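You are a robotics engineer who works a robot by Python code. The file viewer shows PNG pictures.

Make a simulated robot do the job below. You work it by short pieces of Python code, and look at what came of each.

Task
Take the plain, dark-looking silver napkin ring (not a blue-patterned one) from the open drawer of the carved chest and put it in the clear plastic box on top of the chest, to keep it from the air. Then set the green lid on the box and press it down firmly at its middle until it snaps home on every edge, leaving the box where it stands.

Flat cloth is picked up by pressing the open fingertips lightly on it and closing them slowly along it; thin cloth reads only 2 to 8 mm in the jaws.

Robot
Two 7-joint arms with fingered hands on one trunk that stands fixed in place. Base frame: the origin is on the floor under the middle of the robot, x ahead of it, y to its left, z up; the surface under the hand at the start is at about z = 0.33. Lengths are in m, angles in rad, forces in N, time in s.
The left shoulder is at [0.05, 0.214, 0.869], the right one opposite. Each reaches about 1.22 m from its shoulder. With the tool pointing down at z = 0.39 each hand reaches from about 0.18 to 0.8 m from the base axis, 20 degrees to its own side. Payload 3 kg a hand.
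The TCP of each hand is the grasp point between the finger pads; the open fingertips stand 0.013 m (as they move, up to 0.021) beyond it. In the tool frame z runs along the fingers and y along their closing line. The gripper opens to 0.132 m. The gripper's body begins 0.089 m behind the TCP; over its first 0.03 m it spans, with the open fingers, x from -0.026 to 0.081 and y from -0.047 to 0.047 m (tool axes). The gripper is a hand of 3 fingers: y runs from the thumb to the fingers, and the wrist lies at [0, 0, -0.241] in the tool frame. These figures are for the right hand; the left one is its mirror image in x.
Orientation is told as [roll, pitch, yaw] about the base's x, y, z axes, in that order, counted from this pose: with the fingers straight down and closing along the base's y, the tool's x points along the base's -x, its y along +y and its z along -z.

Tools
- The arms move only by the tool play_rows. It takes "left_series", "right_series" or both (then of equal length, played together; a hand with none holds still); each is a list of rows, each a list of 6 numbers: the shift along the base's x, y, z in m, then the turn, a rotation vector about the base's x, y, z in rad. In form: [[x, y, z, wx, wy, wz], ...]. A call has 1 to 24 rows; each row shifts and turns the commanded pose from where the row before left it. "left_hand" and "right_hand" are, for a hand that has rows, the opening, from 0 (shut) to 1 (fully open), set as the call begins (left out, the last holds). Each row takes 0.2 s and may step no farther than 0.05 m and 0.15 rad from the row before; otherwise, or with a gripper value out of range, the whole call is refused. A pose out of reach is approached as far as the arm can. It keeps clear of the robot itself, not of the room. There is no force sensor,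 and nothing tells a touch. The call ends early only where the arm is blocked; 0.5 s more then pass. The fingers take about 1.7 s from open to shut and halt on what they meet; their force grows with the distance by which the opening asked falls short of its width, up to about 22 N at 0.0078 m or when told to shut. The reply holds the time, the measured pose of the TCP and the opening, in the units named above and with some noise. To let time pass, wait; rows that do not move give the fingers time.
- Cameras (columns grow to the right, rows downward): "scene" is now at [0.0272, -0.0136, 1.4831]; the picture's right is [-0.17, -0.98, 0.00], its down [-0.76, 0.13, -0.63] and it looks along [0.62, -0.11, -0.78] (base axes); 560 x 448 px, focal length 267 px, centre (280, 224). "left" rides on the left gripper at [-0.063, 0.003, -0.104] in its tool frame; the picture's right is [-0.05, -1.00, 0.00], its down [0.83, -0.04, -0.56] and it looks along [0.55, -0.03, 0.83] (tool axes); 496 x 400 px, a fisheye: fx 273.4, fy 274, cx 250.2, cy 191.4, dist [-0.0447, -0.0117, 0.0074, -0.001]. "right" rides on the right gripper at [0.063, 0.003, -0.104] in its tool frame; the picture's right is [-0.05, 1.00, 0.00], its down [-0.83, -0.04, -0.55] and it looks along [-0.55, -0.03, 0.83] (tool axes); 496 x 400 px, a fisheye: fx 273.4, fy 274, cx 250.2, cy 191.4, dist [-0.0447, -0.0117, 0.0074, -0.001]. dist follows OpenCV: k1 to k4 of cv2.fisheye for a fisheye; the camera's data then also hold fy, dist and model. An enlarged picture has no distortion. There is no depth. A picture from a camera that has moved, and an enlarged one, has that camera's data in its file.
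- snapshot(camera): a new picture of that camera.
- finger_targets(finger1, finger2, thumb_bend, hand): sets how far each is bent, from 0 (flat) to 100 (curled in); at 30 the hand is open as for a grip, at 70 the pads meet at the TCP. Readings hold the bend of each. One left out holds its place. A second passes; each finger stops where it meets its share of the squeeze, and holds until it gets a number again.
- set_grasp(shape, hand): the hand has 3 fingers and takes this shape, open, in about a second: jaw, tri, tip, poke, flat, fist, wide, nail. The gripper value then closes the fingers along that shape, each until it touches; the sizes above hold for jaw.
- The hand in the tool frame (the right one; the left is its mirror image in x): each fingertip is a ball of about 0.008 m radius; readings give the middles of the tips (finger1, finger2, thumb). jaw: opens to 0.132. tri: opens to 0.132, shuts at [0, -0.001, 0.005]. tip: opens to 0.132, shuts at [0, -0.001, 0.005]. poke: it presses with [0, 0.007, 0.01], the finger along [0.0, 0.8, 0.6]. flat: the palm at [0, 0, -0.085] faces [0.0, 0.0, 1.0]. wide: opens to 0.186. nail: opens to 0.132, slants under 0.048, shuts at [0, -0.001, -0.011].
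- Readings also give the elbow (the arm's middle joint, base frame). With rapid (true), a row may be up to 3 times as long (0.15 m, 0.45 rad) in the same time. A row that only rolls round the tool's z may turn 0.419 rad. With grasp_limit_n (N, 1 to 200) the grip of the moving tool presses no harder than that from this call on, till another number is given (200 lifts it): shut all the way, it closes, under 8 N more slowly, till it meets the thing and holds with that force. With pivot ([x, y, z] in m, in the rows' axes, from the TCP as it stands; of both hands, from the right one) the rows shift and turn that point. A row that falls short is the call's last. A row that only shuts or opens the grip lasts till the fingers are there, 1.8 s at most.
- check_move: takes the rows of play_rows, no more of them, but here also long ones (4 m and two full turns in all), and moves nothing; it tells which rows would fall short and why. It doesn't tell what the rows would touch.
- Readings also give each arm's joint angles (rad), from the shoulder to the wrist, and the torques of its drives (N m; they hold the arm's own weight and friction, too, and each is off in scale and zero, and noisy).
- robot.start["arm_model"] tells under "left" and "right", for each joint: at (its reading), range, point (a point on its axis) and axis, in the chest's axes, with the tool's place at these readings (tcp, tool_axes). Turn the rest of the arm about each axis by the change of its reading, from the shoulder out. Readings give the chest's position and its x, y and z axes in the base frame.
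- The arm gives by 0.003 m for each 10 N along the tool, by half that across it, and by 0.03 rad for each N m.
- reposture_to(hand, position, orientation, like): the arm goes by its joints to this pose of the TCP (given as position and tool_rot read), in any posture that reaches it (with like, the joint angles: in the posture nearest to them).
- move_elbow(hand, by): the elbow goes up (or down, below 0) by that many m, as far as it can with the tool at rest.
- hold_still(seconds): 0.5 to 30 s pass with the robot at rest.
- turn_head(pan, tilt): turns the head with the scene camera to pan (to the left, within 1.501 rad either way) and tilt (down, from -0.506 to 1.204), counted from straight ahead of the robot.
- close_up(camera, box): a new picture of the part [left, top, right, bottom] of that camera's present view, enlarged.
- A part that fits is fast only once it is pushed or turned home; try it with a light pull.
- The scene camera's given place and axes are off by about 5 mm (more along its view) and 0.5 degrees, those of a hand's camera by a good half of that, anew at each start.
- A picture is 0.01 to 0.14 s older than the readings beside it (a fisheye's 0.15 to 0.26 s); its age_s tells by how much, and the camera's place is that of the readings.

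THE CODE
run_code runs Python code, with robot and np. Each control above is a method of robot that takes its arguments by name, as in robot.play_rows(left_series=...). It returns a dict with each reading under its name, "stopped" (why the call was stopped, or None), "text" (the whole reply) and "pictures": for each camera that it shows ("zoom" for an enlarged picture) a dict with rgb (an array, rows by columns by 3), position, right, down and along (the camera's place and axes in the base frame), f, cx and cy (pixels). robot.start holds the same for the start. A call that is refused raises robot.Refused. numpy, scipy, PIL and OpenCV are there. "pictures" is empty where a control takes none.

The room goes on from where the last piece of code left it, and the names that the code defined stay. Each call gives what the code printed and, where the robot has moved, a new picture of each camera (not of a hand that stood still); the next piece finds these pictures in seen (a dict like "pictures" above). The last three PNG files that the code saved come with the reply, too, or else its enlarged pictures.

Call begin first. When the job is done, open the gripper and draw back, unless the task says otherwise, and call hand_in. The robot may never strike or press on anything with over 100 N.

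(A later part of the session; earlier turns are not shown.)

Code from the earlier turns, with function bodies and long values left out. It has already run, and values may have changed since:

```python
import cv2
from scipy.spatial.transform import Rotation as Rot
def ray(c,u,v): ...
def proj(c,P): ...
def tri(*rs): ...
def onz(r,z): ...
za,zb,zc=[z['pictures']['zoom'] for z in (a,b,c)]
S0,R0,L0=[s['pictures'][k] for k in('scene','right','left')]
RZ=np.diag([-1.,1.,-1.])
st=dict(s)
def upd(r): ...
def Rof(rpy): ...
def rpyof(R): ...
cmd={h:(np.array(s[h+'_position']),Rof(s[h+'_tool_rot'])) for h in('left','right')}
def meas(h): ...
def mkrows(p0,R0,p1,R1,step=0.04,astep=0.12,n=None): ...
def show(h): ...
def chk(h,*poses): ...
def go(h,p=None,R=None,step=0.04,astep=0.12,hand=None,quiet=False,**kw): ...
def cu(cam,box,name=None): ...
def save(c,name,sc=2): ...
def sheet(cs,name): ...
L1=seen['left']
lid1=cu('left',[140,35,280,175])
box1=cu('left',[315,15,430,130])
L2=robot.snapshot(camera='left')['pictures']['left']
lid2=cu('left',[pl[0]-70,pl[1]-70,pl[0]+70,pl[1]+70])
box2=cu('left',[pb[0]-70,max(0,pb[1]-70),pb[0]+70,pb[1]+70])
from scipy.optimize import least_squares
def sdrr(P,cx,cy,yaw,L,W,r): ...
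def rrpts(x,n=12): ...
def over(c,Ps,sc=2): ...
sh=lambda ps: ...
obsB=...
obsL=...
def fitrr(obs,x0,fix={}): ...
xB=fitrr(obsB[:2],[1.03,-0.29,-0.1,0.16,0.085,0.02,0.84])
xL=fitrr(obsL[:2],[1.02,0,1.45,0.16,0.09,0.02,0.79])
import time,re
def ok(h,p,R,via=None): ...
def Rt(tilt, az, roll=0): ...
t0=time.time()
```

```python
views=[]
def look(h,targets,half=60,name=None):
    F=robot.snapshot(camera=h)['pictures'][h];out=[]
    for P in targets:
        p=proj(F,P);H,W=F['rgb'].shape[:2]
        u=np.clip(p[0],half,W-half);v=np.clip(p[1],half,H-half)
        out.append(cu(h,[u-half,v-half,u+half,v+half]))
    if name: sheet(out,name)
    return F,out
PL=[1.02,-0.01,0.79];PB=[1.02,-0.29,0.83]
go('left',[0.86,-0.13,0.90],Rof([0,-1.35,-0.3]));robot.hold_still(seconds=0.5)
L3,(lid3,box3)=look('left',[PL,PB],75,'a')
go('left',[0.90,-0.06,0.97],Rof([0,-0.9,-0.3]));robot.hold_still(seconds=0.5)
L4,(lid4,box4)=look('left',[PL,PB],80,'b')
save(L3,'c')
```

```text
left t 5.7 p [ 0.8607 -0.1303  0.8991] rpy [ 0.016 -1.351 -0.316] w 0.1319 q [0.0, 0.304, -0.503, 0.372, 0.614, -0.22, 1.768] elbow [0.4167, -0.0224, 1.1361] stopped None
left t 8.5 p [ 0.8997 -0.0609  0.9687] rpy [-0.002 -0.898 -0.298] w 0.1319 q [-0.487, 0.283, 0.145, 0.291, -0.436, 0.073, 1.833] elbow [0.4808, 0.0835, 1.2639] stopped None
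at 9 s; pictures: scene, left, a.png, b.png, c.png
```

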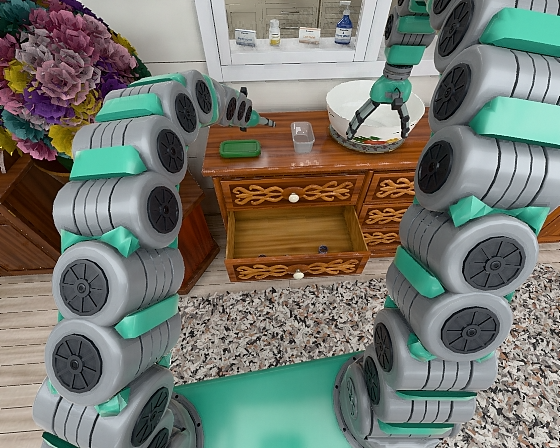

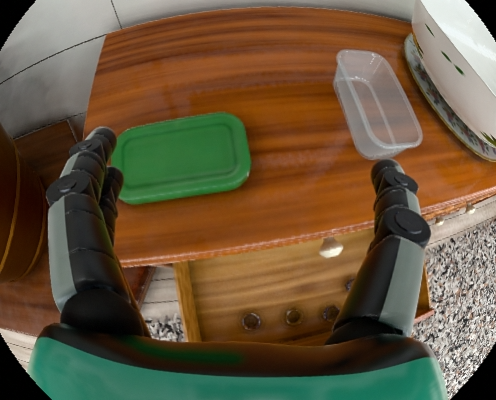

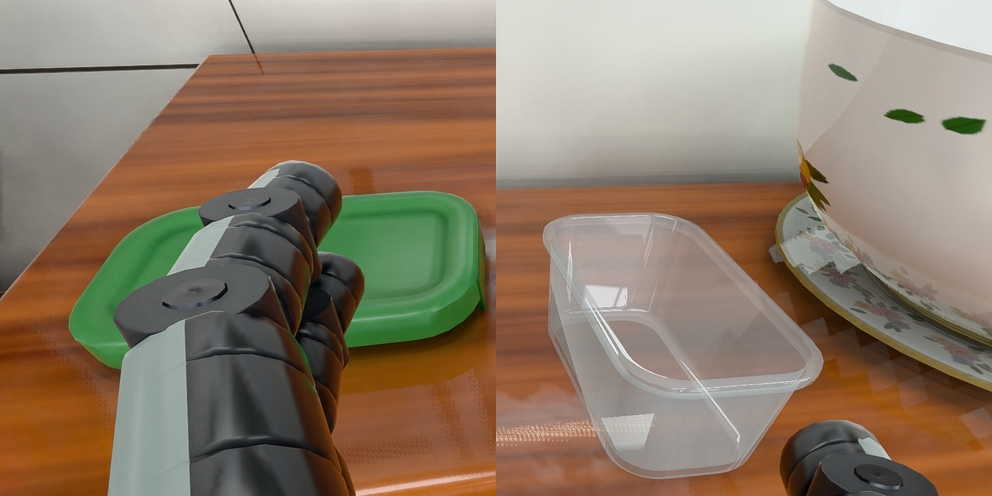

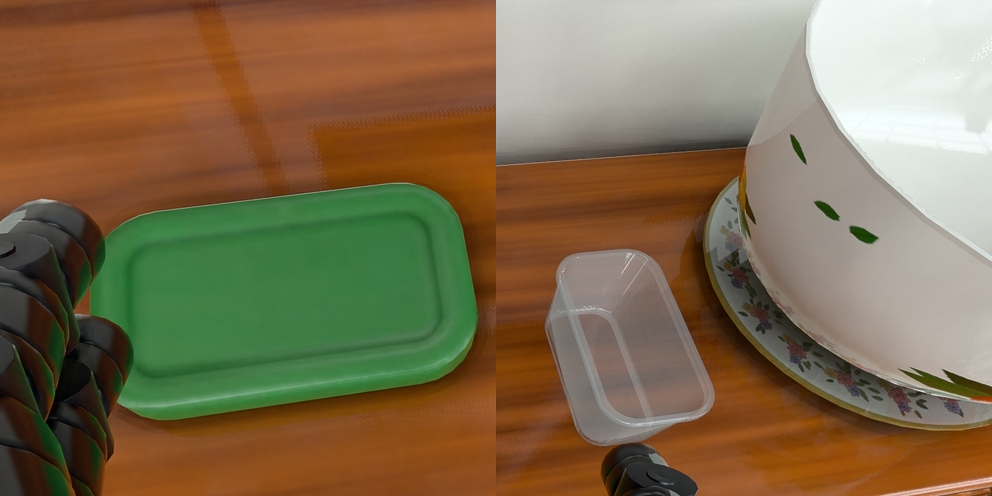

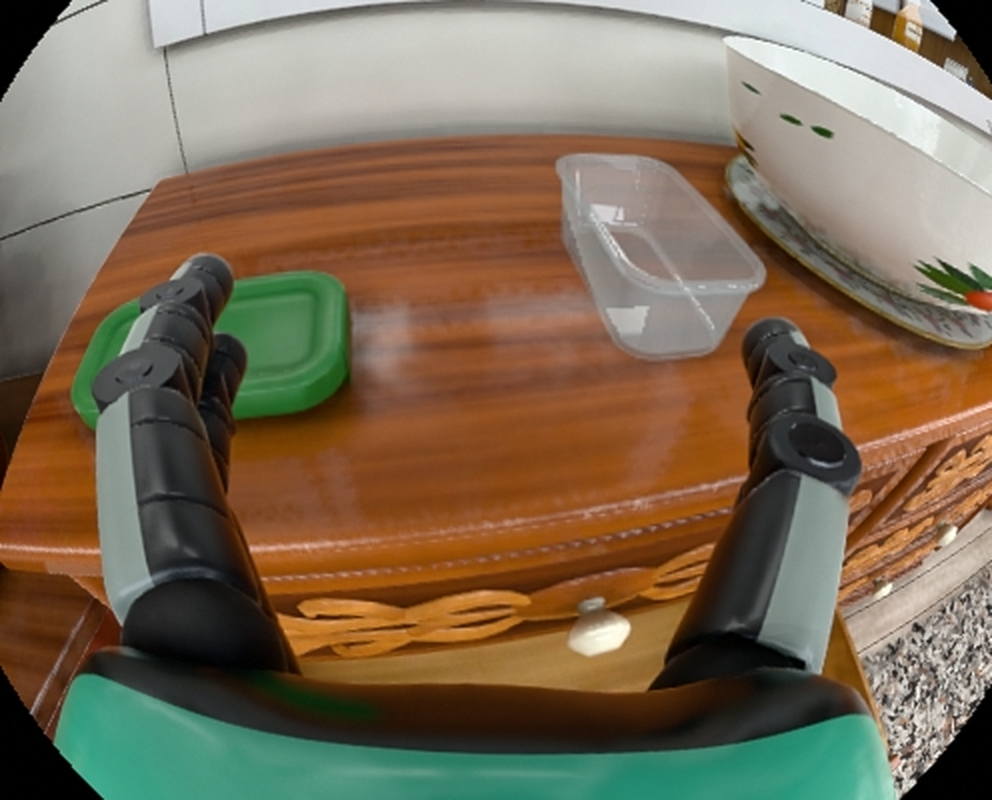

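```python
ob={'B':[(1,)+obsB[0],(2,)+obsB[1],(0,)+obsB[2],
 (3,box3,sh([(542,236),(548,222),(570,215),(615,213),(660,213),(690,222),(750,282),(812,341),(823,360),(814,380),(785,391),(730,393),(672,394),(640,388),(615,364),(578,298)])),
 (4,box4,sh([(556,274),(562,260),(577,252),(605,249),(633,249),(652,258),(662,274),(688,333),(714,391),(712,407),(697,418),(665,423),(635,426),(612,418),(598,398),(576,335)]))],
 'L':[(1,)+obsL[0],(2,)+obsL[1],(0,)+obsL[2],
 (4,lid4,[(110,233),(135,216),(170,208),(280,195),(395,182),(425,187),(452,208),(464,240),(477,300),(472,335),(450,359),(420,369),(290,386),(180,402),(145,403),(91,290)]),
 (3,lid3,[(200,207),(165,214),(130,232),(100,272),(70,316),(350,195),(420,191),(455,195),(475,210),(480,250),(478,285),(462,302),(430,312),(370,319)])]}
def adj(c,w,t=(0,0,0)):
    c=dict(c);M=Rot.from_rotvec(w).as_matrix()
    for k in('right','down','along'):c[k]=M@c[k]
    c['position']=c['position']+t;return c
def f(x):
    xb,xl=x[:7],x[7:14];res=[]
    for key,xx in(('B',xb),('L',xl)):
        for i,c,ps in ob[key]:
            v=x[14+6*i:20+6*i];cc=adj(c,v[:3],v[3:])
            P=np.array([onz(ray(cc,*p),xx[6]) for p in ps]);res+=list(sdrr(P,*xx[:6])/0.001)
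    for i in range(5):
        v=x[14+6*i:20+6*i];res+=list(v[:3]/(0.008 if i==0 else 0.006))+list(v[3:]/(0.005 if i==0 else 0.002))
    return np.array(res)
o=least_squares(f,np.r_[xB[0],xL[0],np.zeros(30)],x_scale=0.01)
print(o.x[:7],o.x[7:14]);print(o.x[14:].reshape(5,6));print(o.fun[:-30].std())
C=np.linalg.inv(o.jac.T@o.jac);print(np.sqrt(np.diag(C))[:14])
XB,XL=o.x[:7].copy(),o.x[7:14].copy();VA=o.x[14:].reshape(5,6)
A=lambda c,i:adj(c,VA[i,:3],VA[i,3:])
print('corner',tri(ray(A(zc,0),8,333),ray(A(lid2,2),115,447),ray(A(L1,1),117,192)))
print('back corner',tri(ray(A(zc,0),47,103),ray(A(L2,2),60,50),ray(A(L1,1),143,8),ray(A(lid3,3),208,55)))
sheet([over(A(box3,3),[rrpts(XB),rrpts(XB+[0,0,0,-.02,-.02,-.005,-0.07])],1),over(A(lid3,3),[rrpts(XL),rrpts(XL-[0,0,0,0,0,0,0.02])],1),over(A(zc,0),[rrpts(XL),rrpts(XL-[0,0,0,0,0,0,0.02]),rrpts(XB)],1)],'a')
go('left',[0.7,0.1,1.05],Rof([0,-0.4,-0.1]))
go('left',[0.5,0.32,1.05],Rof([0,0,0.2]))
```

```text
[ 1.0259 -0.2825 -0.1139  0.1684  0.0925  0.0266  0.8316] [ 1.0144 -0.0091  1.4679  0.1728  0.0978  0.0287  0.7968]
[[-0.005   0.0085  0.006   0.0004  0.0029  0.0021]
 [ 0.0036  0.0078  0.0047 -0.0014 -0.0027 -0.    ]
 [ 0.0019  0.0035  0.0005  0.0007  0.0054  0.0009]
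 [ 0.0001  0.0111 -0.0048  0.0015 -0.0014 -0.002 ]
 [ 0.0001 -0.0041 -0.0018 -0.0008 -0.0019  0.0008]]
0.85248425524101
[0.0021 0.0018 0.0049 0.0012 0.0007 0.0008 0.002  0.002  0.0014 0.0051 0.0011 0.0007 0.0008 0.0021]
corner (array([0.9171, 0.1586, 0.762 ]), [0.0017, 0.0054, 0.0041])
back corner (array([1.3611, 0.114 , 0.7634]), [0.0019, 0.0025, 0.002, 0.0015])
left t 11.4 p [0.6992 0.0995 1.0475] rpy [ 0.002 -0.398 -0.105] w 0.1319 q [-0.41, 0.129, 0.187, 0.349, -0.468, 0.321, 1.859] elbow [0.3705, 0.1884, 1.3968] stopped None
left t 13.5 p [0.4986 0.3214 1.0506] rpy [-0.005  0.001  0.198] w 0.1319 q [-0.084, 0.038, 0.297, 0.398, -0.592, 0.478, 1.864] elbow [0.2611, 0.342, 1.4195] stopped None
at 13 s; pictures: scene, left, a.png
```

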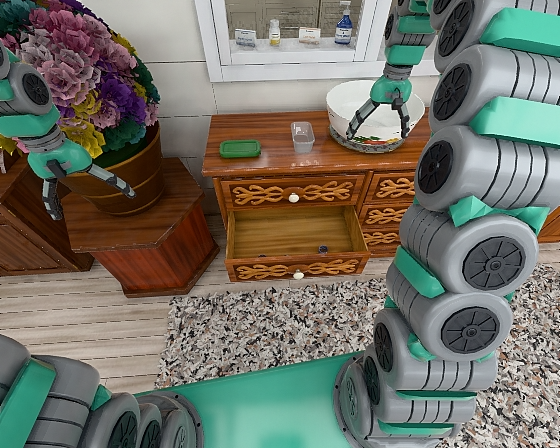

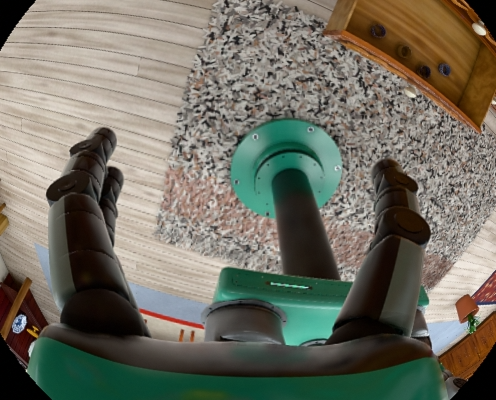

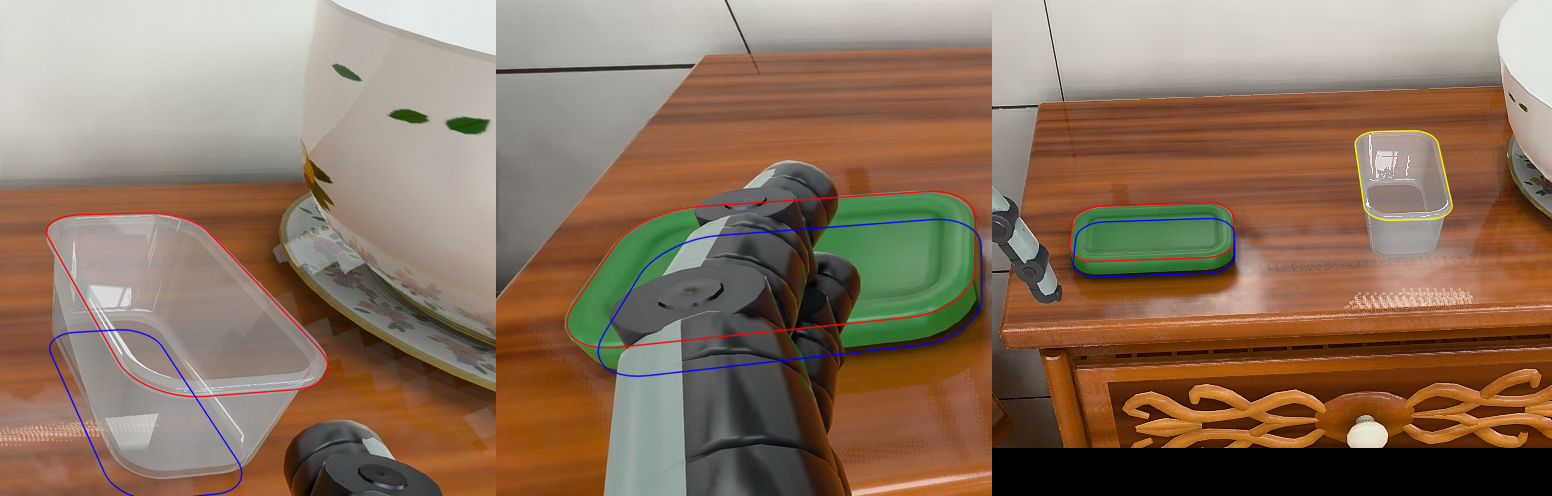

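```python
def mintilt(h,p,az,roll=0):
    lo,hi=0.3,1.5
    via=[([0.8,p[1],1.0],Rt(0.8,az,roll))]
    o,t=ok(h,p,Rt(hi,az,roll),via)
    if not o: 
        o,t=ok(h,p,Rt(1.15,az,roll),via);hi=1.15
        if not o: return t
    for i in range(5):
        m=(lo+hi)/2
        if ok(h,p,Rt(m,az,roll),via)[0]:hi=m
        else:lo=m
    return round(hi,2)
t0=time.time()
for h,p,az,ro in [('right',[1.026,-0.283,0.835],-0.114,0),('right',[1.026,-0.283,0.90],-0.114,0),('right',[0.98,-0.28,0.80],-0.114,0),('right',[1.014,-0.01,0.785],0.2,0),('right',[1.014,-0.01,0.785],-0.11,0),('right',[1.014,-0.01,0.785],0.7,0),('left',[1.014,-0.01,0.785],-0.11,0),('left',[1.014,-0.01,0.785],-0.7,0),('right',[0.95,-0.1,0.785],0,0),('right',[1.026,-0.283,0.835],-0.8,0),('right',[1.026,-0.283,0.835],0.6,0)]:
    print(h,p,az,mintilt(h,p,az,ro))
print(time.time()-t0)
```

```text
right [1.026, -0.283, 0.835] -0.114 0.64
right [1.026, -0.283, 0.9] -0.114 0.68
right [0.98, -0.28, 0.8] -0.114 0.45
right [1.014, -0.01, 0.785] 0.2 0.68
right [1.014, -0.01, 0.785] -0.11 0.71
right [1.014, -0.01, 0.785] 0.7 0.8
left [1.014, -0.01, 0.785] -0.11 0.68
left [1.014, -0.01, 0.785] -0.7 0.82
right [0.95, -0.1, 0.785] 0 0.34
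right [1.026, -0.283, 0.835] -0.8 1.01
right [1.026, -0.283, 0.835] 0.6 0.91
14.719080448150635
at 13 s; pictures: scene
```

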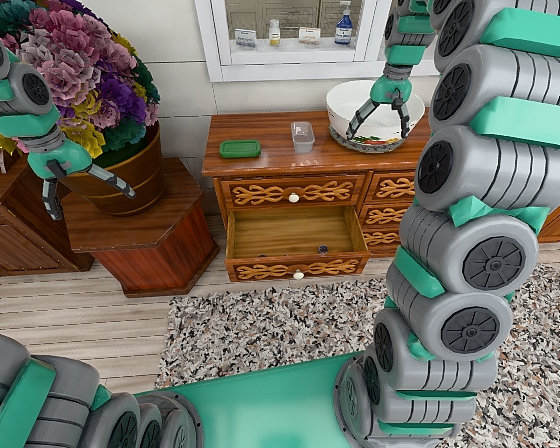

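```python
def rect(c,h,x=0.0,sc=2500,yr=(-0.1,0.1),zr=(-0.16,0.03)):
    p,R=meas(h);ys=np.arange(yr[0],yr[1],1/sc);zs=np.arange(zr[0],zr[1],1/sc)
    Y,Z=np.meshgrid(ys,zs);P=p+x*R[:,0]+Y[...,None]*R[:,1]+Z[...,None]*R[:,2]-c['position']
    u=c['cx']+c['f']*(P@c['right'])/(P@c['along']);v=c['cy']+c['f']*(P@c['down'])/(P@c['along'])
    im=cv2.remap(c['rgb'],u.astype('f4'),v.astype('f4'),cv2.INTER_LINEAR)
    for y in np.arange(-0.08,0.081,0.02): cv2.line(im,(int((y-yr[0])*sc),0),(int((y-yr[0])*sc),im.shape[0]),(255,255,0) if abs(y)>1e-6 else (255,0,0),1)
    for z in np.arange(-0.14,0.021,0.02): cv2.line(im,(0,int((z-zr[0])*sc)),(im.shape[1],int((z-zr[0])*sc)),(255,255,0) if abs(z)>1e-6 else (255,0,0),1)
    return {'rgb':im}
def grip(h,v,**kw):
    r=upd(robot.play_rows(**{h+'_series':[[0]*6],h+'_hand':v},**kw));return r
def fing(h): print(st[h+'_shape'],'w',st[h+'_width'],'bend',st[h+'_bend'],'tips',st[h+'_fingertips'])
go('right',[0.55,-0.36,1.06],Rof([0,0.45,-0.55]))
ims=[]
def shot():
    p=proj(S0,meas('right')[0]-0.06*meas('right')[1][:,2]);z=cu('scene',[p[0]-55,p[1]-45,p[0]+55,p[1]+45]);fing('right');ims.append(rect(z,'right'))
for v in(0.75,0.38,0.03):
    grip('right',v);shot()
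sheet(ims,'a');ims=[]
upd(robot.set_grasp(shape='tip',hand='right'));grip('right',0.38);shot()
upd(robot.set_grasp(shape='nail',hand='right'));grip('right',0.36);shot()
upd(robot.set_grasp(shape='poke',hand='right'));shot()
sheet(ims,'b');ims=[]
upd(robot.set_grasp(shape='tri',hand='right'));grip('right',0.38);shot()
upd(robot.set_grasp(shape='fist',hand='right'));shot()
upd(robot.set_grasp(shape='wide',hand='right'));shot()
sheet(ims,'c')
upd(robot.set_grasp(shape='jaw',hand='right'))
```

```text
OFF [ 0.0146 -0.0046  0.0031] time: 14.9
left_position: [0.4985, 0.3218, 1.0503]
left_tool_rot: [0.001, 0.0, 0.198]
left_width: 0.1319
left_shape: jaw
left_bend: [30.0, 30.0, 30.0]
left_fingertips: [[-0.0117, 0.0744, 0.0041], [0.0121, 0.0744, 0.0048], [0.0006, -0.0752, 0.0043]]
left_joint angles: [-0.086, 0.04, 0.295, 0.398, -0.592, 0.48, 1.864]
left_joint torques: [1.15, -13.3, -6.2, -4.68, -0.22, 0.05, 0.19]
left_elbow: [0.2658, 0.346, 1.4206]
right_position: [0.5646, -0.3646, 1.0631]
right_tool_rot: [0.014, 0.366, -0.477]
right_width: 0.1319
right_shape: jaw
right_bend: [30.0, 30.0, 30.0]
right_fingertips: [[0.0115, 0.0739, 0.0051], [-0.0115, 0.0743, 0.005], [0.0, -0.0755, 0.0044]]
right_joint angles: [0.178, 0.229, 0.096, 0.183, -0.072, 0.689, -1.389]
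right_joint torques: [1.03, -16.16, -2.14, -2.02, -0.23, 0.3, -0.27]
right_elbow: [0.4191, -0.3423, 1.377]
right hand out of reach, approached as far as the arm can: row 5 (row 5: joint 6 at its end (1 is at the shoulder); short by 0.015 m and 0.105 rad)
right joints allow a turn about the tool's z of: [4.363, -1.571]
chest position: [0.0005, 0.001, 0.954]
chest axes: [[1.0, 0.0, 0.0], [0.0, 1.0, 0.0], [0.0, 0.0, 1.0]]
head pan, tilt: [-0.175, 0.888]
right t 14.9 p [ 0.5646 -0.3646  1.0631] rpy [ 0.014  0.366 -0.477] w 0.1319 q [0.178, 0.229, 0.096, 0.183, -0.072, 0.689, -1.389] elbow [0.4191, -0.3423, 1.377] stopped None
jaw w 0.0995 bend [40.0, 40.0, 40.0] tips [[0.0121, 0.0565, 0.0046], [-0.0117, 0.0569, 0.0052], [-0.0003, -0.0577, 0.0042]]
jaw w 0.0484 bend [56.0, 56.0, 55.0] tips [[0.0123, 0.0319, 0.0054], [-0.0114, 0.0323, 0.0045], [0.0002, -0.0344, 0.0043]]
jaw w 0.0053 bend [69.0, 68.0, 69.0] tips [[0.0125, 0.0106, 0.0045], [-0.0116, 0.0111, 0.0051], [0.0007, -0.0116, 0.0037]]
tip w 0.0505 bend [55.0, 55.0, 55.0] tips [[0.0122, 0.0316, 0.0051], [-0.0126, 0.0332, 0.0051], [0.0001, -0.0337, 0.0033]]
nail w 0.0481 bend [59.0, 59.0, 42.0] tips [[0.012, 0.0316, -0.0102], [-0.0115, 0.0312, -0.0105], [-0.0008, -0.0331, -0.011]]
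poke w 0.0002 bend [73.0, 73.0, 100.0] tips [[0.0122, 0.016, -0.0181], [-0.0114, 0.0146, -0.0181], [0.0003, 0.028, -0.0133]]
tri w 0.0488 bend [55.0, 55.0, 55.0] tips [[0.0115, 0.0315, 0.005], [-0.0121, 0.0328, 0.005], [0.0007, -0.0335, 0.0048]]
fist w 0.0002 bend [100.0, 100.0, 90.0] tips [[0.0123, -0.0349, -0.0752], [-0.0121, -0.035, -0.0748], [0.0008, 0.008, -0.0035]]
wide w 0.0639 bend [100.0, 100.0, 22.0] tips [[0.0123, -0.0543, -0.0556], [-0.0118, -0.0553, -0.0561], [0.0006, -0.0583, 0.0094]]
at 36 s; pictures: scene, right, a.png, b.png, c.png
```

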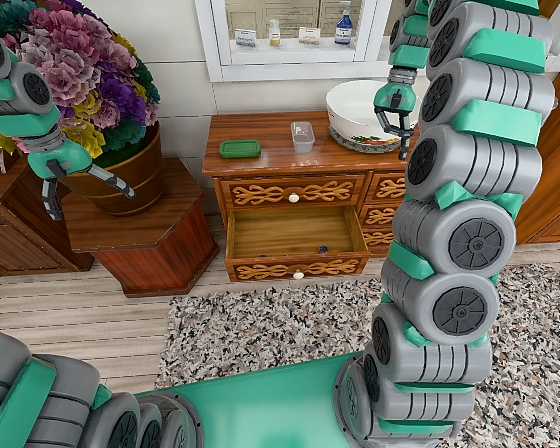

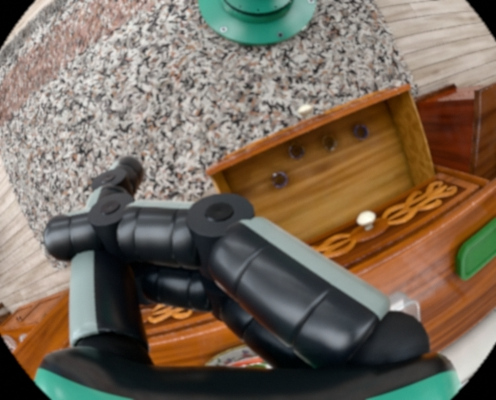

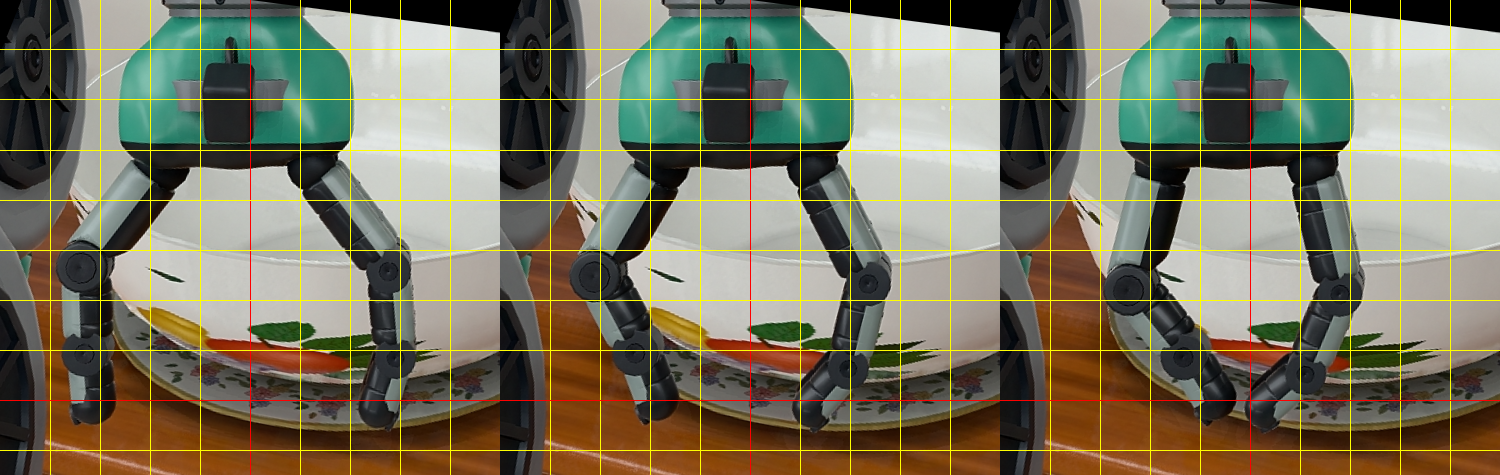

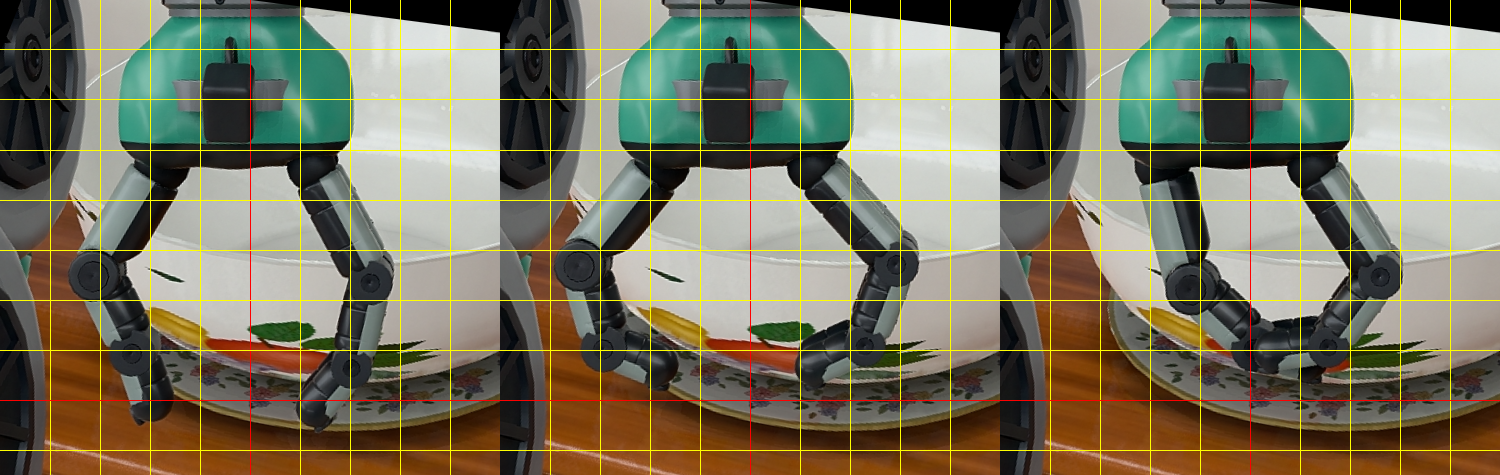

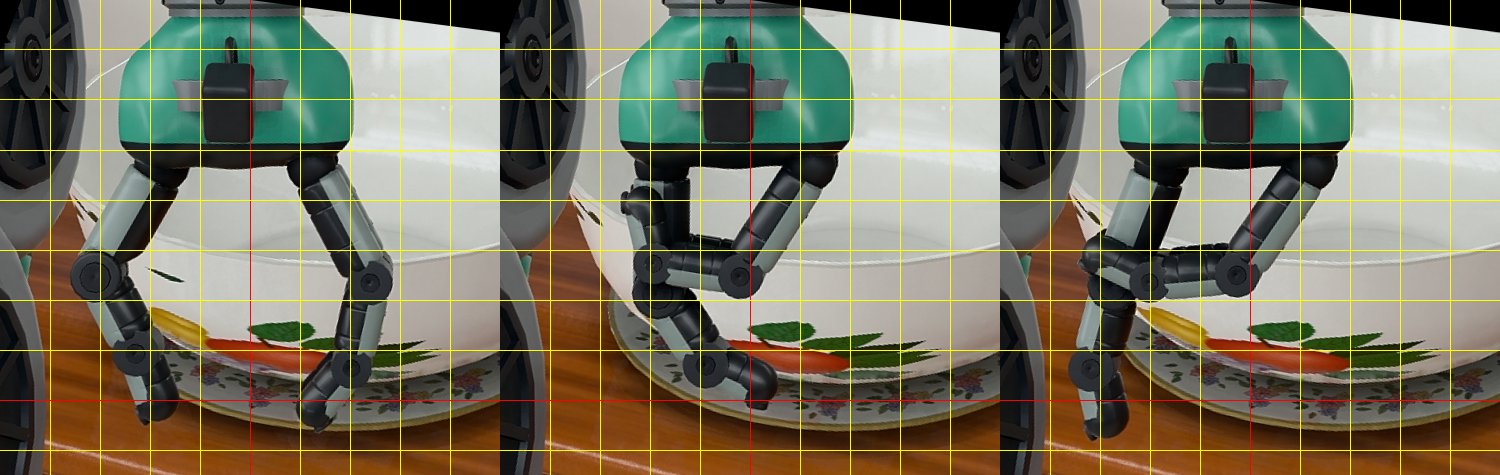

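```python
cmd['right']=meas('right')
r=upd(robot.hold_still(seconds=1));fing('right')
r=upd(robot.finger_targets(hand='right',thumb_bend=70));fing('right')
r=upd(robot.finger_targets(hand='right',finger1=20,finger2=20));fing('right')
r=upd(robot.hold_still(seconds=1.5));fing('right')
print(r['text'])
```

```text
jaw w 0.0578 bend [100.0, 100.0, 30.0] tips [[0.0126, -0.0563, -0.0528], [-0.013, -0.0586, -0.0526], [0.0006, -0.0594, 0.0099]]
fingers w 0.0735 bend [32.0, 34.0, 70.0] tips [[0.0121, 0.0709, 0.0072], [-0.0118, 0.0658, 0.008], [0.0, -0.0174, 0.0081]]
fingers w 0.0777 bend [21.0, 20.0, 70.0] tips [[0.0126, 0.0838, 0.0002], [-0.0114, 0.0851, 0.0012], [-0.0001, -0.0081, 0.0026]]
fingers w 0.0776 bend [21.0, 20.0, 70.0] tips [[0.0126, 0.0838, 0.0002], [-0.0114, 0.0851, 0.0012], [-0.0001, -0.0081, 0.0026]]
time: 43.2
left_position: [0.4986, 0.3218, 1.0503]
left_tool_rot: [0.001, 0.0, 0.198]
left_width: 0.1319
left_shape: jaw
left_bend: [30.0, 30.0, 30.0]
left_fingertips: [[-0.0117, 0.0744, 0.0041], [0.0121, 0.0744, 0.0048], [0.0006, -0.0752, 0.0043]]
left_joint angles: [-0.086, 0.04, 0.295, 0.398, -0.592, 0.48, 1.864]
left_joint torques: [1.06, -13.37, -6.31, -4.43, -0.23, 0.03, 0.23]
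left_elbow: [0.2626, 0.3416, 1.4187]
right_position: [0.5647, -0.3646, 1.063]
right_tool_rot: [0.014, 0.366, -0.477]
right_width: 0.0776
right_shape: fingers
right_bend: [21.0, 20.0, 70.0]
right_fingertips: [[0.0126, 0.0838, 0.0002], [-0.0114, 0.0851, 0.0012], [-0.0001, -0.0081, 0.0026]]
right_joint angles: [0.178, 0.229, 0.096, 0.183, -0.072, 0.689, -1.389]
right_joint torques: [1.47, -16.11, -2.44, -2.77, -0.31, 0.53, -0.17]
right_elbow: [0.4191, -0.3423, 1.377]
chest position: [0.0005, 0.001, 0.954]
chest axes: [[1.0, 0.0, 0.0], [0.0, 1.0, 0.0], [0.0, 0.0, 1.0]]
head pan, tilt: [-0.175, 0.888]
at 43 s; pictures: scene, right
```

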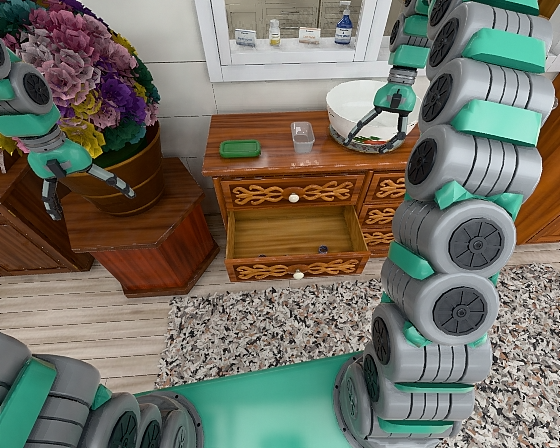

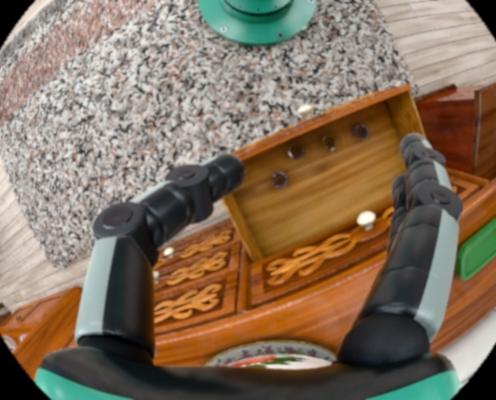

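```python
upd(robot.set_grasp(shape='jaw',hand='right'));fing('right')
go('right',[0.62,-0.28,0.98],Rof([0,0,-0.5]),hand=0.6)
go('right',[0.65,-0.2,0.9],Rof([0,0,-1.9]))
Rp=Rof([0,0,-np.pi-0.11])
go('right',[0.68,-0.16,0.8],Rp)
chk('right',([0.703,-0.158,0.6],Rp),([0.703,-0.158,0.33],Rp))
go('right',[0.72,-0.16,0.60],Rp);upd(robot.hold_still(seconds=0.5))
PR=[0.703,-0.158,0.335]
R1,(ring1,)=look('right',[PR],45,'a')
```

```text
jaw w 0.1204 bend [32.0, 31.0, 33.0] tips [[0.0121, 0.0713, 0.0047], [-0.0115, 0.0722, 0.0043], [0.0, -0.0725, 0.0048]]
right t 45.4 p [ 0.6184 -0.28    0.9777] rpy [-0.006  0.005 -0.503] w 0.0829 q [0.101, 0.169, 0.01, 0.34, -0.024, 0.426, -1.173] elbow [0.3981, -0.2548, 1.3821] stopped None
right t 48.3 p [ 0.6494 -0.1996  0.8983] rpy [ 0.    -0.004 -1.897] w 0.0791 q [0.175, 0.209, -0.185, 0.34, 0.325, 0.38, 0.236] elbow [0.4417, -0.1789, 1.3248] stopped None
right t 51.1 p [ 0.6799 -0.1603  0.7982] rpy [ 0.005 -0.009  3.034] w 0.0791 q [0.269, 0.272, -0.319, 0.309, 0.489, 0.347, 1.641] elbow [0.4856, -0.151, 1.2409] stopped None
every row is in reach
right fingertips at the last pose, as now bent (base frame): [[0.71, -0.206, 0.323], [0.686, -0.203, 0.323], [0.708, -0.109, 0.325]]
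right t 52.9 p [ 0.7188 -0.1609  0.5968] rpy [ 0.003 -0.005  3.037] w 0.0791 q [0.372, 0.435, -0.356, 0.232, 0.225, 0.288, 1.848] elbow [0.5564, -0.1864, 1.0668] stopped None
at 53 s; pictures: scene, right, a.png
```

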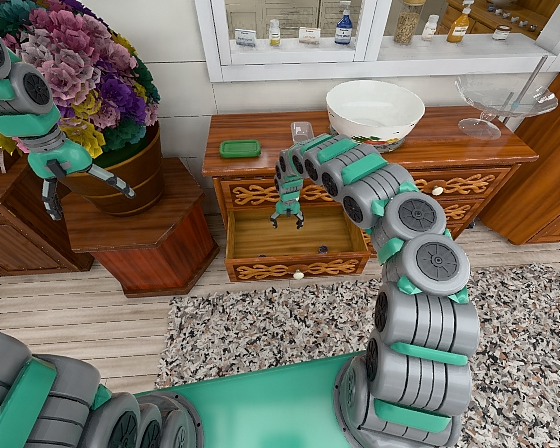

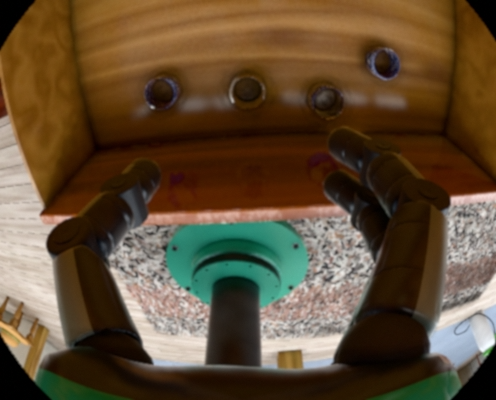

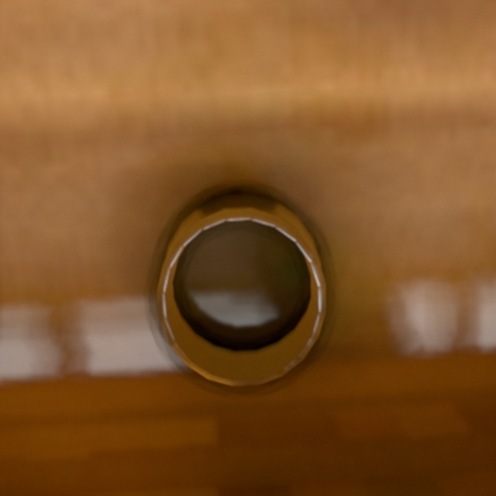

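```python
_,oth=look('right',[[0.724,-0.043,0.337],[0.674,-0.264,0.337],[0.728,-0.354,0.336]],35,'b')
print('front wall top',tri(ray(R1,42,215),ray(L1,200,321),ray(R0,426,44)))
go('right',[0.745,-0.16,0.44],Rp);upd(robot.hold_still(seconds=0.5))
R2,(ring2,)=look('right',[PR],55)
sheet([ring1,ring2],'a')
```

```text
front wall top (array([0.6517, 0.1184, 0.4949]), [0.0039, 0.0082, 0.0074])
right t 54.8 p [ 0.7435 -0.1623  0.4383] rpy [ 0.003 -0.007  3.039] w 0.0791 q [0.298, 0.599, -0.248, 0.119, -0.134, 0.304, 1.948] elbow [0.5744, -0.2093, 0.9038] stopped None
at 55 s; pictures: scene, right, b.png, a.png
```

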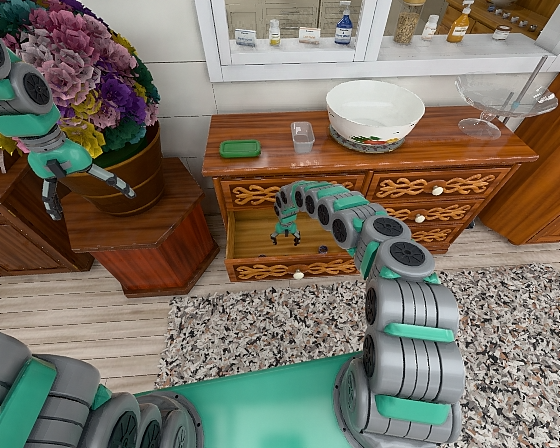

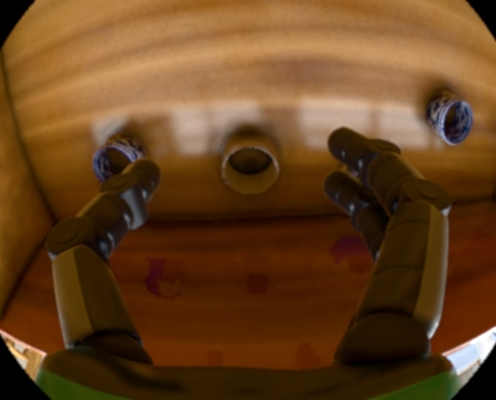

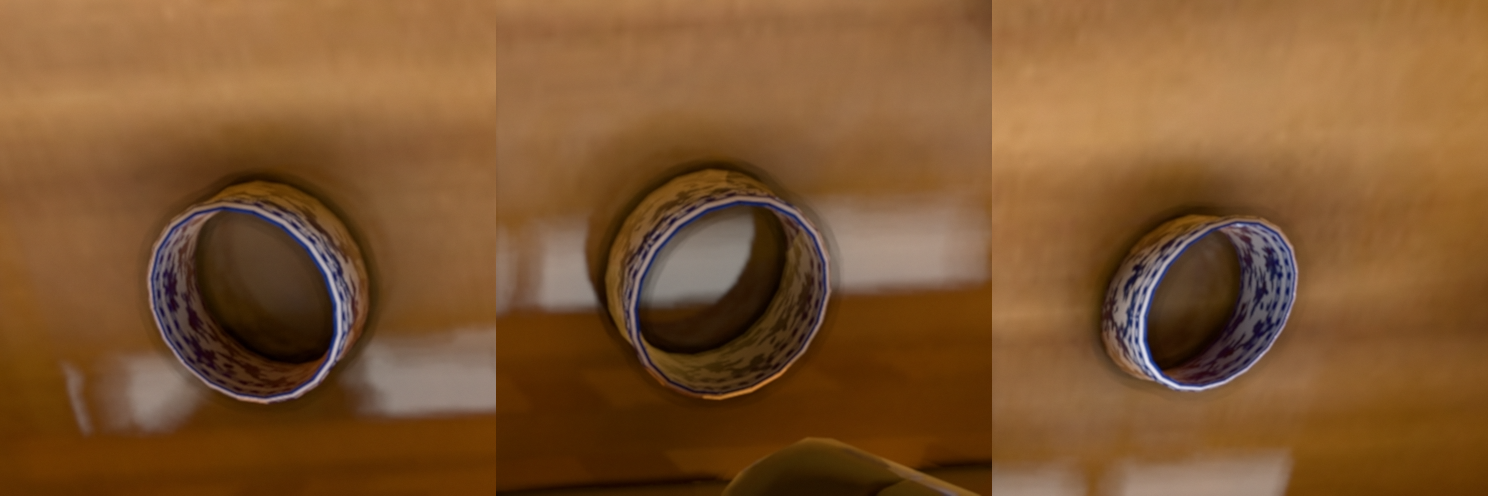

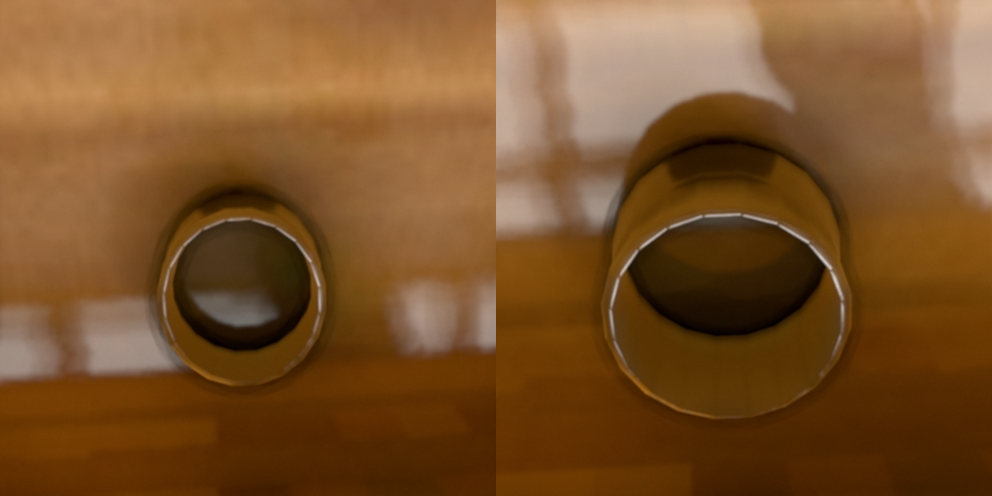

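```python
top=[(ring1,[(240,218),(275,227),(308,257),(322,300),(312,345),(280,375),(238,385),(195,370),(170,335),(164,295),(178,255),(205,228)]),
(ring2,sh([(725,214),(780,224),(825,258),(843,300),(835,350),(790,402),(725,417),(665,401),(625,360),(610,312),(625,265),(665,229)]))]
bot=[(ring1,[(240,350),(200,336),(178,305),(285,335),(308,298)]),(ring2,sh([(725,334),(670,319),(637,285),(785,316),(820,278)]))]
def f(x):
    res=[]
    for obs,z,r in((top,x[2],x[3]),(bot,x[4],x[3]-0.001)):
        for c,ps in obs:
            for p in ps: res.append(np.linalg.norm(onz(ray(c,*p),z)[:2]-x[:2])-r)
    return res
o=least_squares(f,[0.703,-0.158,0.35,0.024,0.32],x_scale=0.01);print(o.x,np.std(o.fun))
XR=o.x
for p in[(160,222),(330,214)]: print('wall base',onz(ray(R2,*p),XR[4]))
print('wall top',onz(ray(R1,250,213),0.49))
```

```text
[ 0.6998 -0.1546  0.3536  0.0217  0.3229] 0.00037632320854535315
wall base [ 0.6368 -0.0436  0.3229]
wall base [ 0.6188 -0.2273  0.3229]
wall top [ 0.6138 -0.1441  0.49  ]
at 55 s; pictures: none, as the robot has not moved
```

```python
go('right',[0.701,-0.1546,0.40],Rp,step=0.02,hand=0.55)
go('right',[0.701,-0.1546,0.346],Rp,step=0.012);upd(robot.hold_still(seconds=0.5));show('right');fing('right')
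R3,(ring3,)=look('right',[[0.7,-0.1546,0.34]],130)
p,R=meas('right')
circ=lambda c,r:np.array([[c[0]+r*np.cos(t),c[1]+r*np.sin(t),c[2]] for t in np.linspace(0,2*np.pi,40)])
sheet([over(ring3,[circ([XR[0],XR[1],XR[2]],XR[3])]+[circ(p+R@np.array(t),0.008) for t in st['right_fingertips']])],'a')
```

```text
right t 56.3 p [ 0.6998 -0.1563  0.3998] rpy [ 0.003 -0.003  3.037] w 0.0726 q [0.276, 0.59, -0.244, 0.175, -0.147, 0.236, 1.993] elbow [0.5635, -0.2022, 0.887] stopped None
right t 57.9 p [ 0.7016 -0.1548  0.3469] rpy [ 0.003 -0.003  3.035] w 0.073 q [0.171, 0.641, -0.164, 0.133, -0.171, 0.241, 1.946] elbow [0.5601, -0.193, 0.8348] stopped None
right t 58.4 p [ 0.7012 -0.1548  0.3467] rpy [ 0.003 -0.003  3.037] w 0.073 q [0.171, 0.641, -0.164, 0.133, -0.171, 0.241, 1.946] elbow [0.5601, -0.193, 0.8348] stopped None
jaw w 0.073 bend [48.0, 48.0, 48.0] tips [[0.0128, 0.0441, 0.0049], [-0.0116, 0.0443, 0.0052], [-0.0004, -0.0453, 0.0042]]
at 58 s; pictures: scene, right, a.png
```

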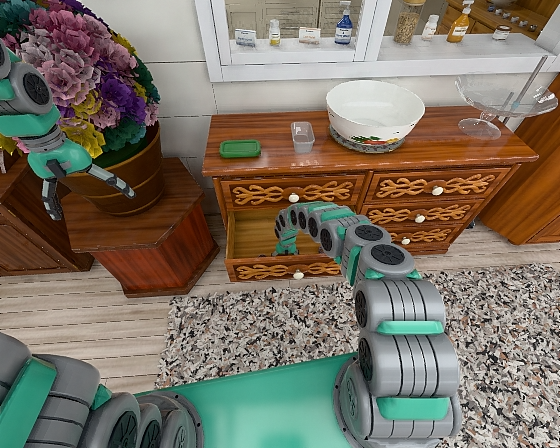

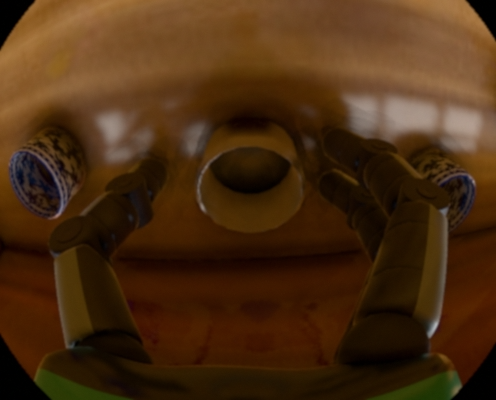

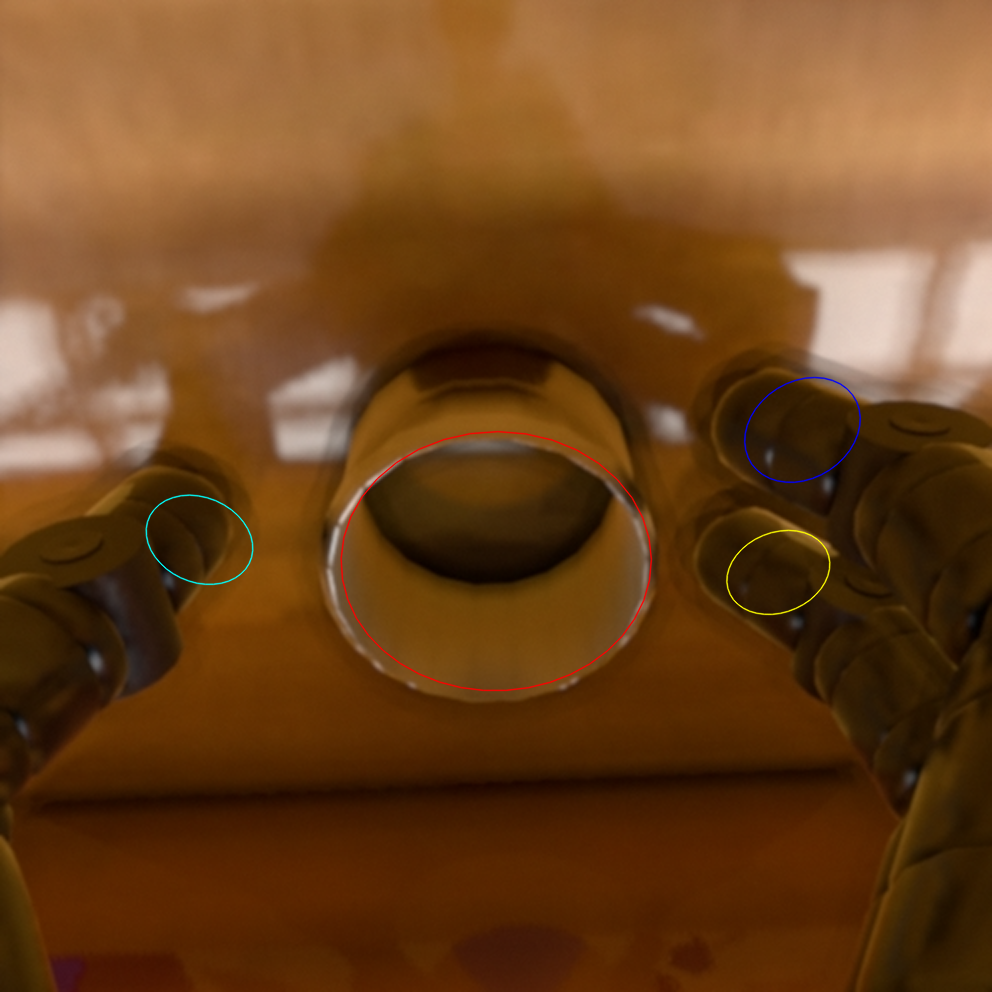

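```python
go('right',[0.698,-0.1575,0.345],Rp,step=0.012)
grip('right',0.0,grasp_limit_n=12);upd(robot.hold_still(seconds=0.5));fing('right')
go('right',[0.70,-0.1575,0.38],Rp,step=0.01);upd(robot.hold_still(seconds=0.5));fing('right')
R3,(ring3,)=look('right',[[0.7,-0.1546,0.375]],110,'a')
```

```text
right t 59.1 p [ 0.6969 -0.1572  0.3444] rpy [ 0.005 -0.003  3.037] w 0.0727 q [0.171, 0.639, -0.164, 0.136, -0.173, 0.236, 1.946] elbow [0.5614, -0.1939, 0.8345] stopped None
jaw w 0.0392 bend [58.0, 58.0, 58.0] tips [[0.0126, 0.0286, 0.005], [-0.0115, 0.0281, 0.0059], [-0.0001, -0.0297, 0.0047]]
right t 62.1 p [ 0.699  -0.1573  0.3795] rpy [ 0.003 -0.001  3.037] w 0.0387 q [0.18, 0.602, -0.176, 0.168, -0.133, 0.227, 1.944] elbow [0.5677, -0.193, 0.875] stopped None
jaw w 0.0387 bend [58.0, 58.0, 59.0] tips [[0.0126, 0.0286, 0.005], [-0.0119, 0.0282, 0.0056], [0.0003, -0.0273, 0.0035]]
at 63 s; pictures: scene, right, a.png
```

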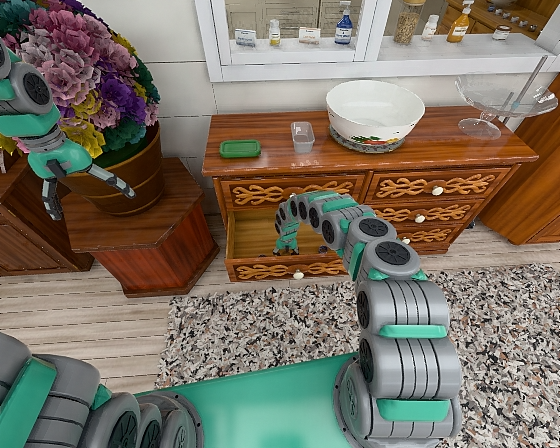

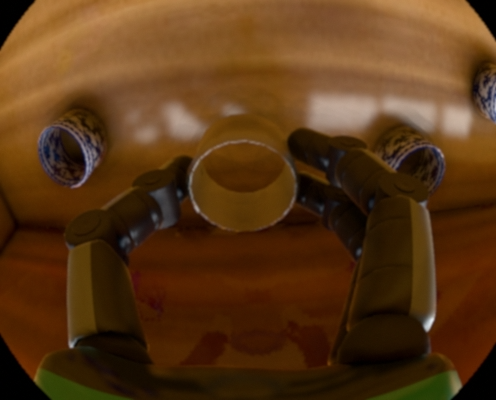

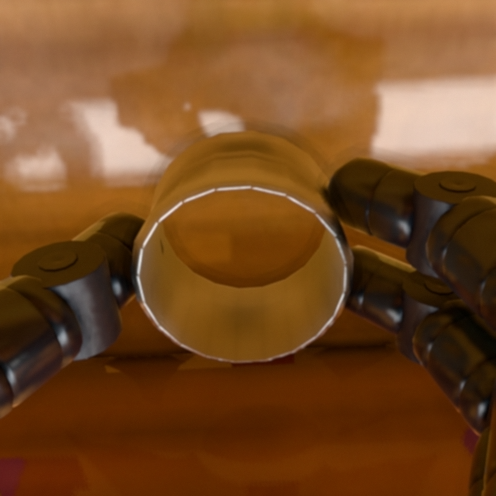

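```python
go('right',[0.71,-0.16,0.6],Rp,step=0.03)
go('right',[0.70,-0.2,0.9],Rof([0,0,-2.6]),step=0.035)
AZ=-0.114
Rb=Rt(0.75,AZ,-np.pi/2)
chk('right',([0.8,-0.25,0.97],Rb),([1.0,-0.28,0.92],Rb),([1.045,-0.285,0.88],Rb),([1.045,-0.285,0.805],Rb))
go('right',[0.8,-0.25,0.97],Rb,step=0.03,astep=0.1)
go('right',[0.99,-0.278,0.92],Rb,step=0.03);upd(robot.hold_still(seconds=0.5));fing('right')
R4,(box5,)=look('right',[[1.026,-0.283,0.82]],130)
sheet([over(box5,[rrpts(XB)])],'a')
```

```text
right t 64.7 p [ 0.7115 -0.1594  0.5999] rpy [0.001 0.    3.034] w 0.0385 q [0.176, 0.419, -0.216, 0.276, 0.187, 0.253, 1.78] elbow [0.5573, -0.1743, 1.0819] stopped None
right t 67.1 p [ 0.7006 -0.1983  0.8994] rpy [-0.002 -0.002 -2.594] w 0.0389 q [0.141, 0.257, -0.131, 0.274, 0.197, 0.421, 1.007] elbow [0.4787, -0.1976, 1.3016] stopped None
every row is in reach
right fingertips at the last pose, as now bent (base frame): [[1.07, -0.275, 0.819], [1.067, -0.299, 0.819], [1.028, -0.283, 0.782]]
right t 70.1 p [ 0.8014 -0.2507  0.9688] rpy [ 0.747 -0.003 -1.685] w 0.0382 q [0.068, 0.178, -0.054, 0.426, -0.007, 0.054, 0.141] elbow [0.4158, -0.2094, 1.3336] stopped None
right t 72.1 p [ 0.9891 -0.2772  0.9161] rpy [ 0.747 -0.003 -1.687] w 0.0381 q [0.127, 0.379, -0.054, 0.164, -0.044, 0.202, 0.127] elbow [0.5584, -0.244, 1.2002] stopped None
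jaw w 0.0383 bend [58.0, 58.0, 59.0] tips [[0.0126, 0.0286, 0.005], [-0.012, 0.0265, 0.0048], [-0.0001, -0.028, 0.004]]
at 73 s; pictures: scene, right, a.png
```

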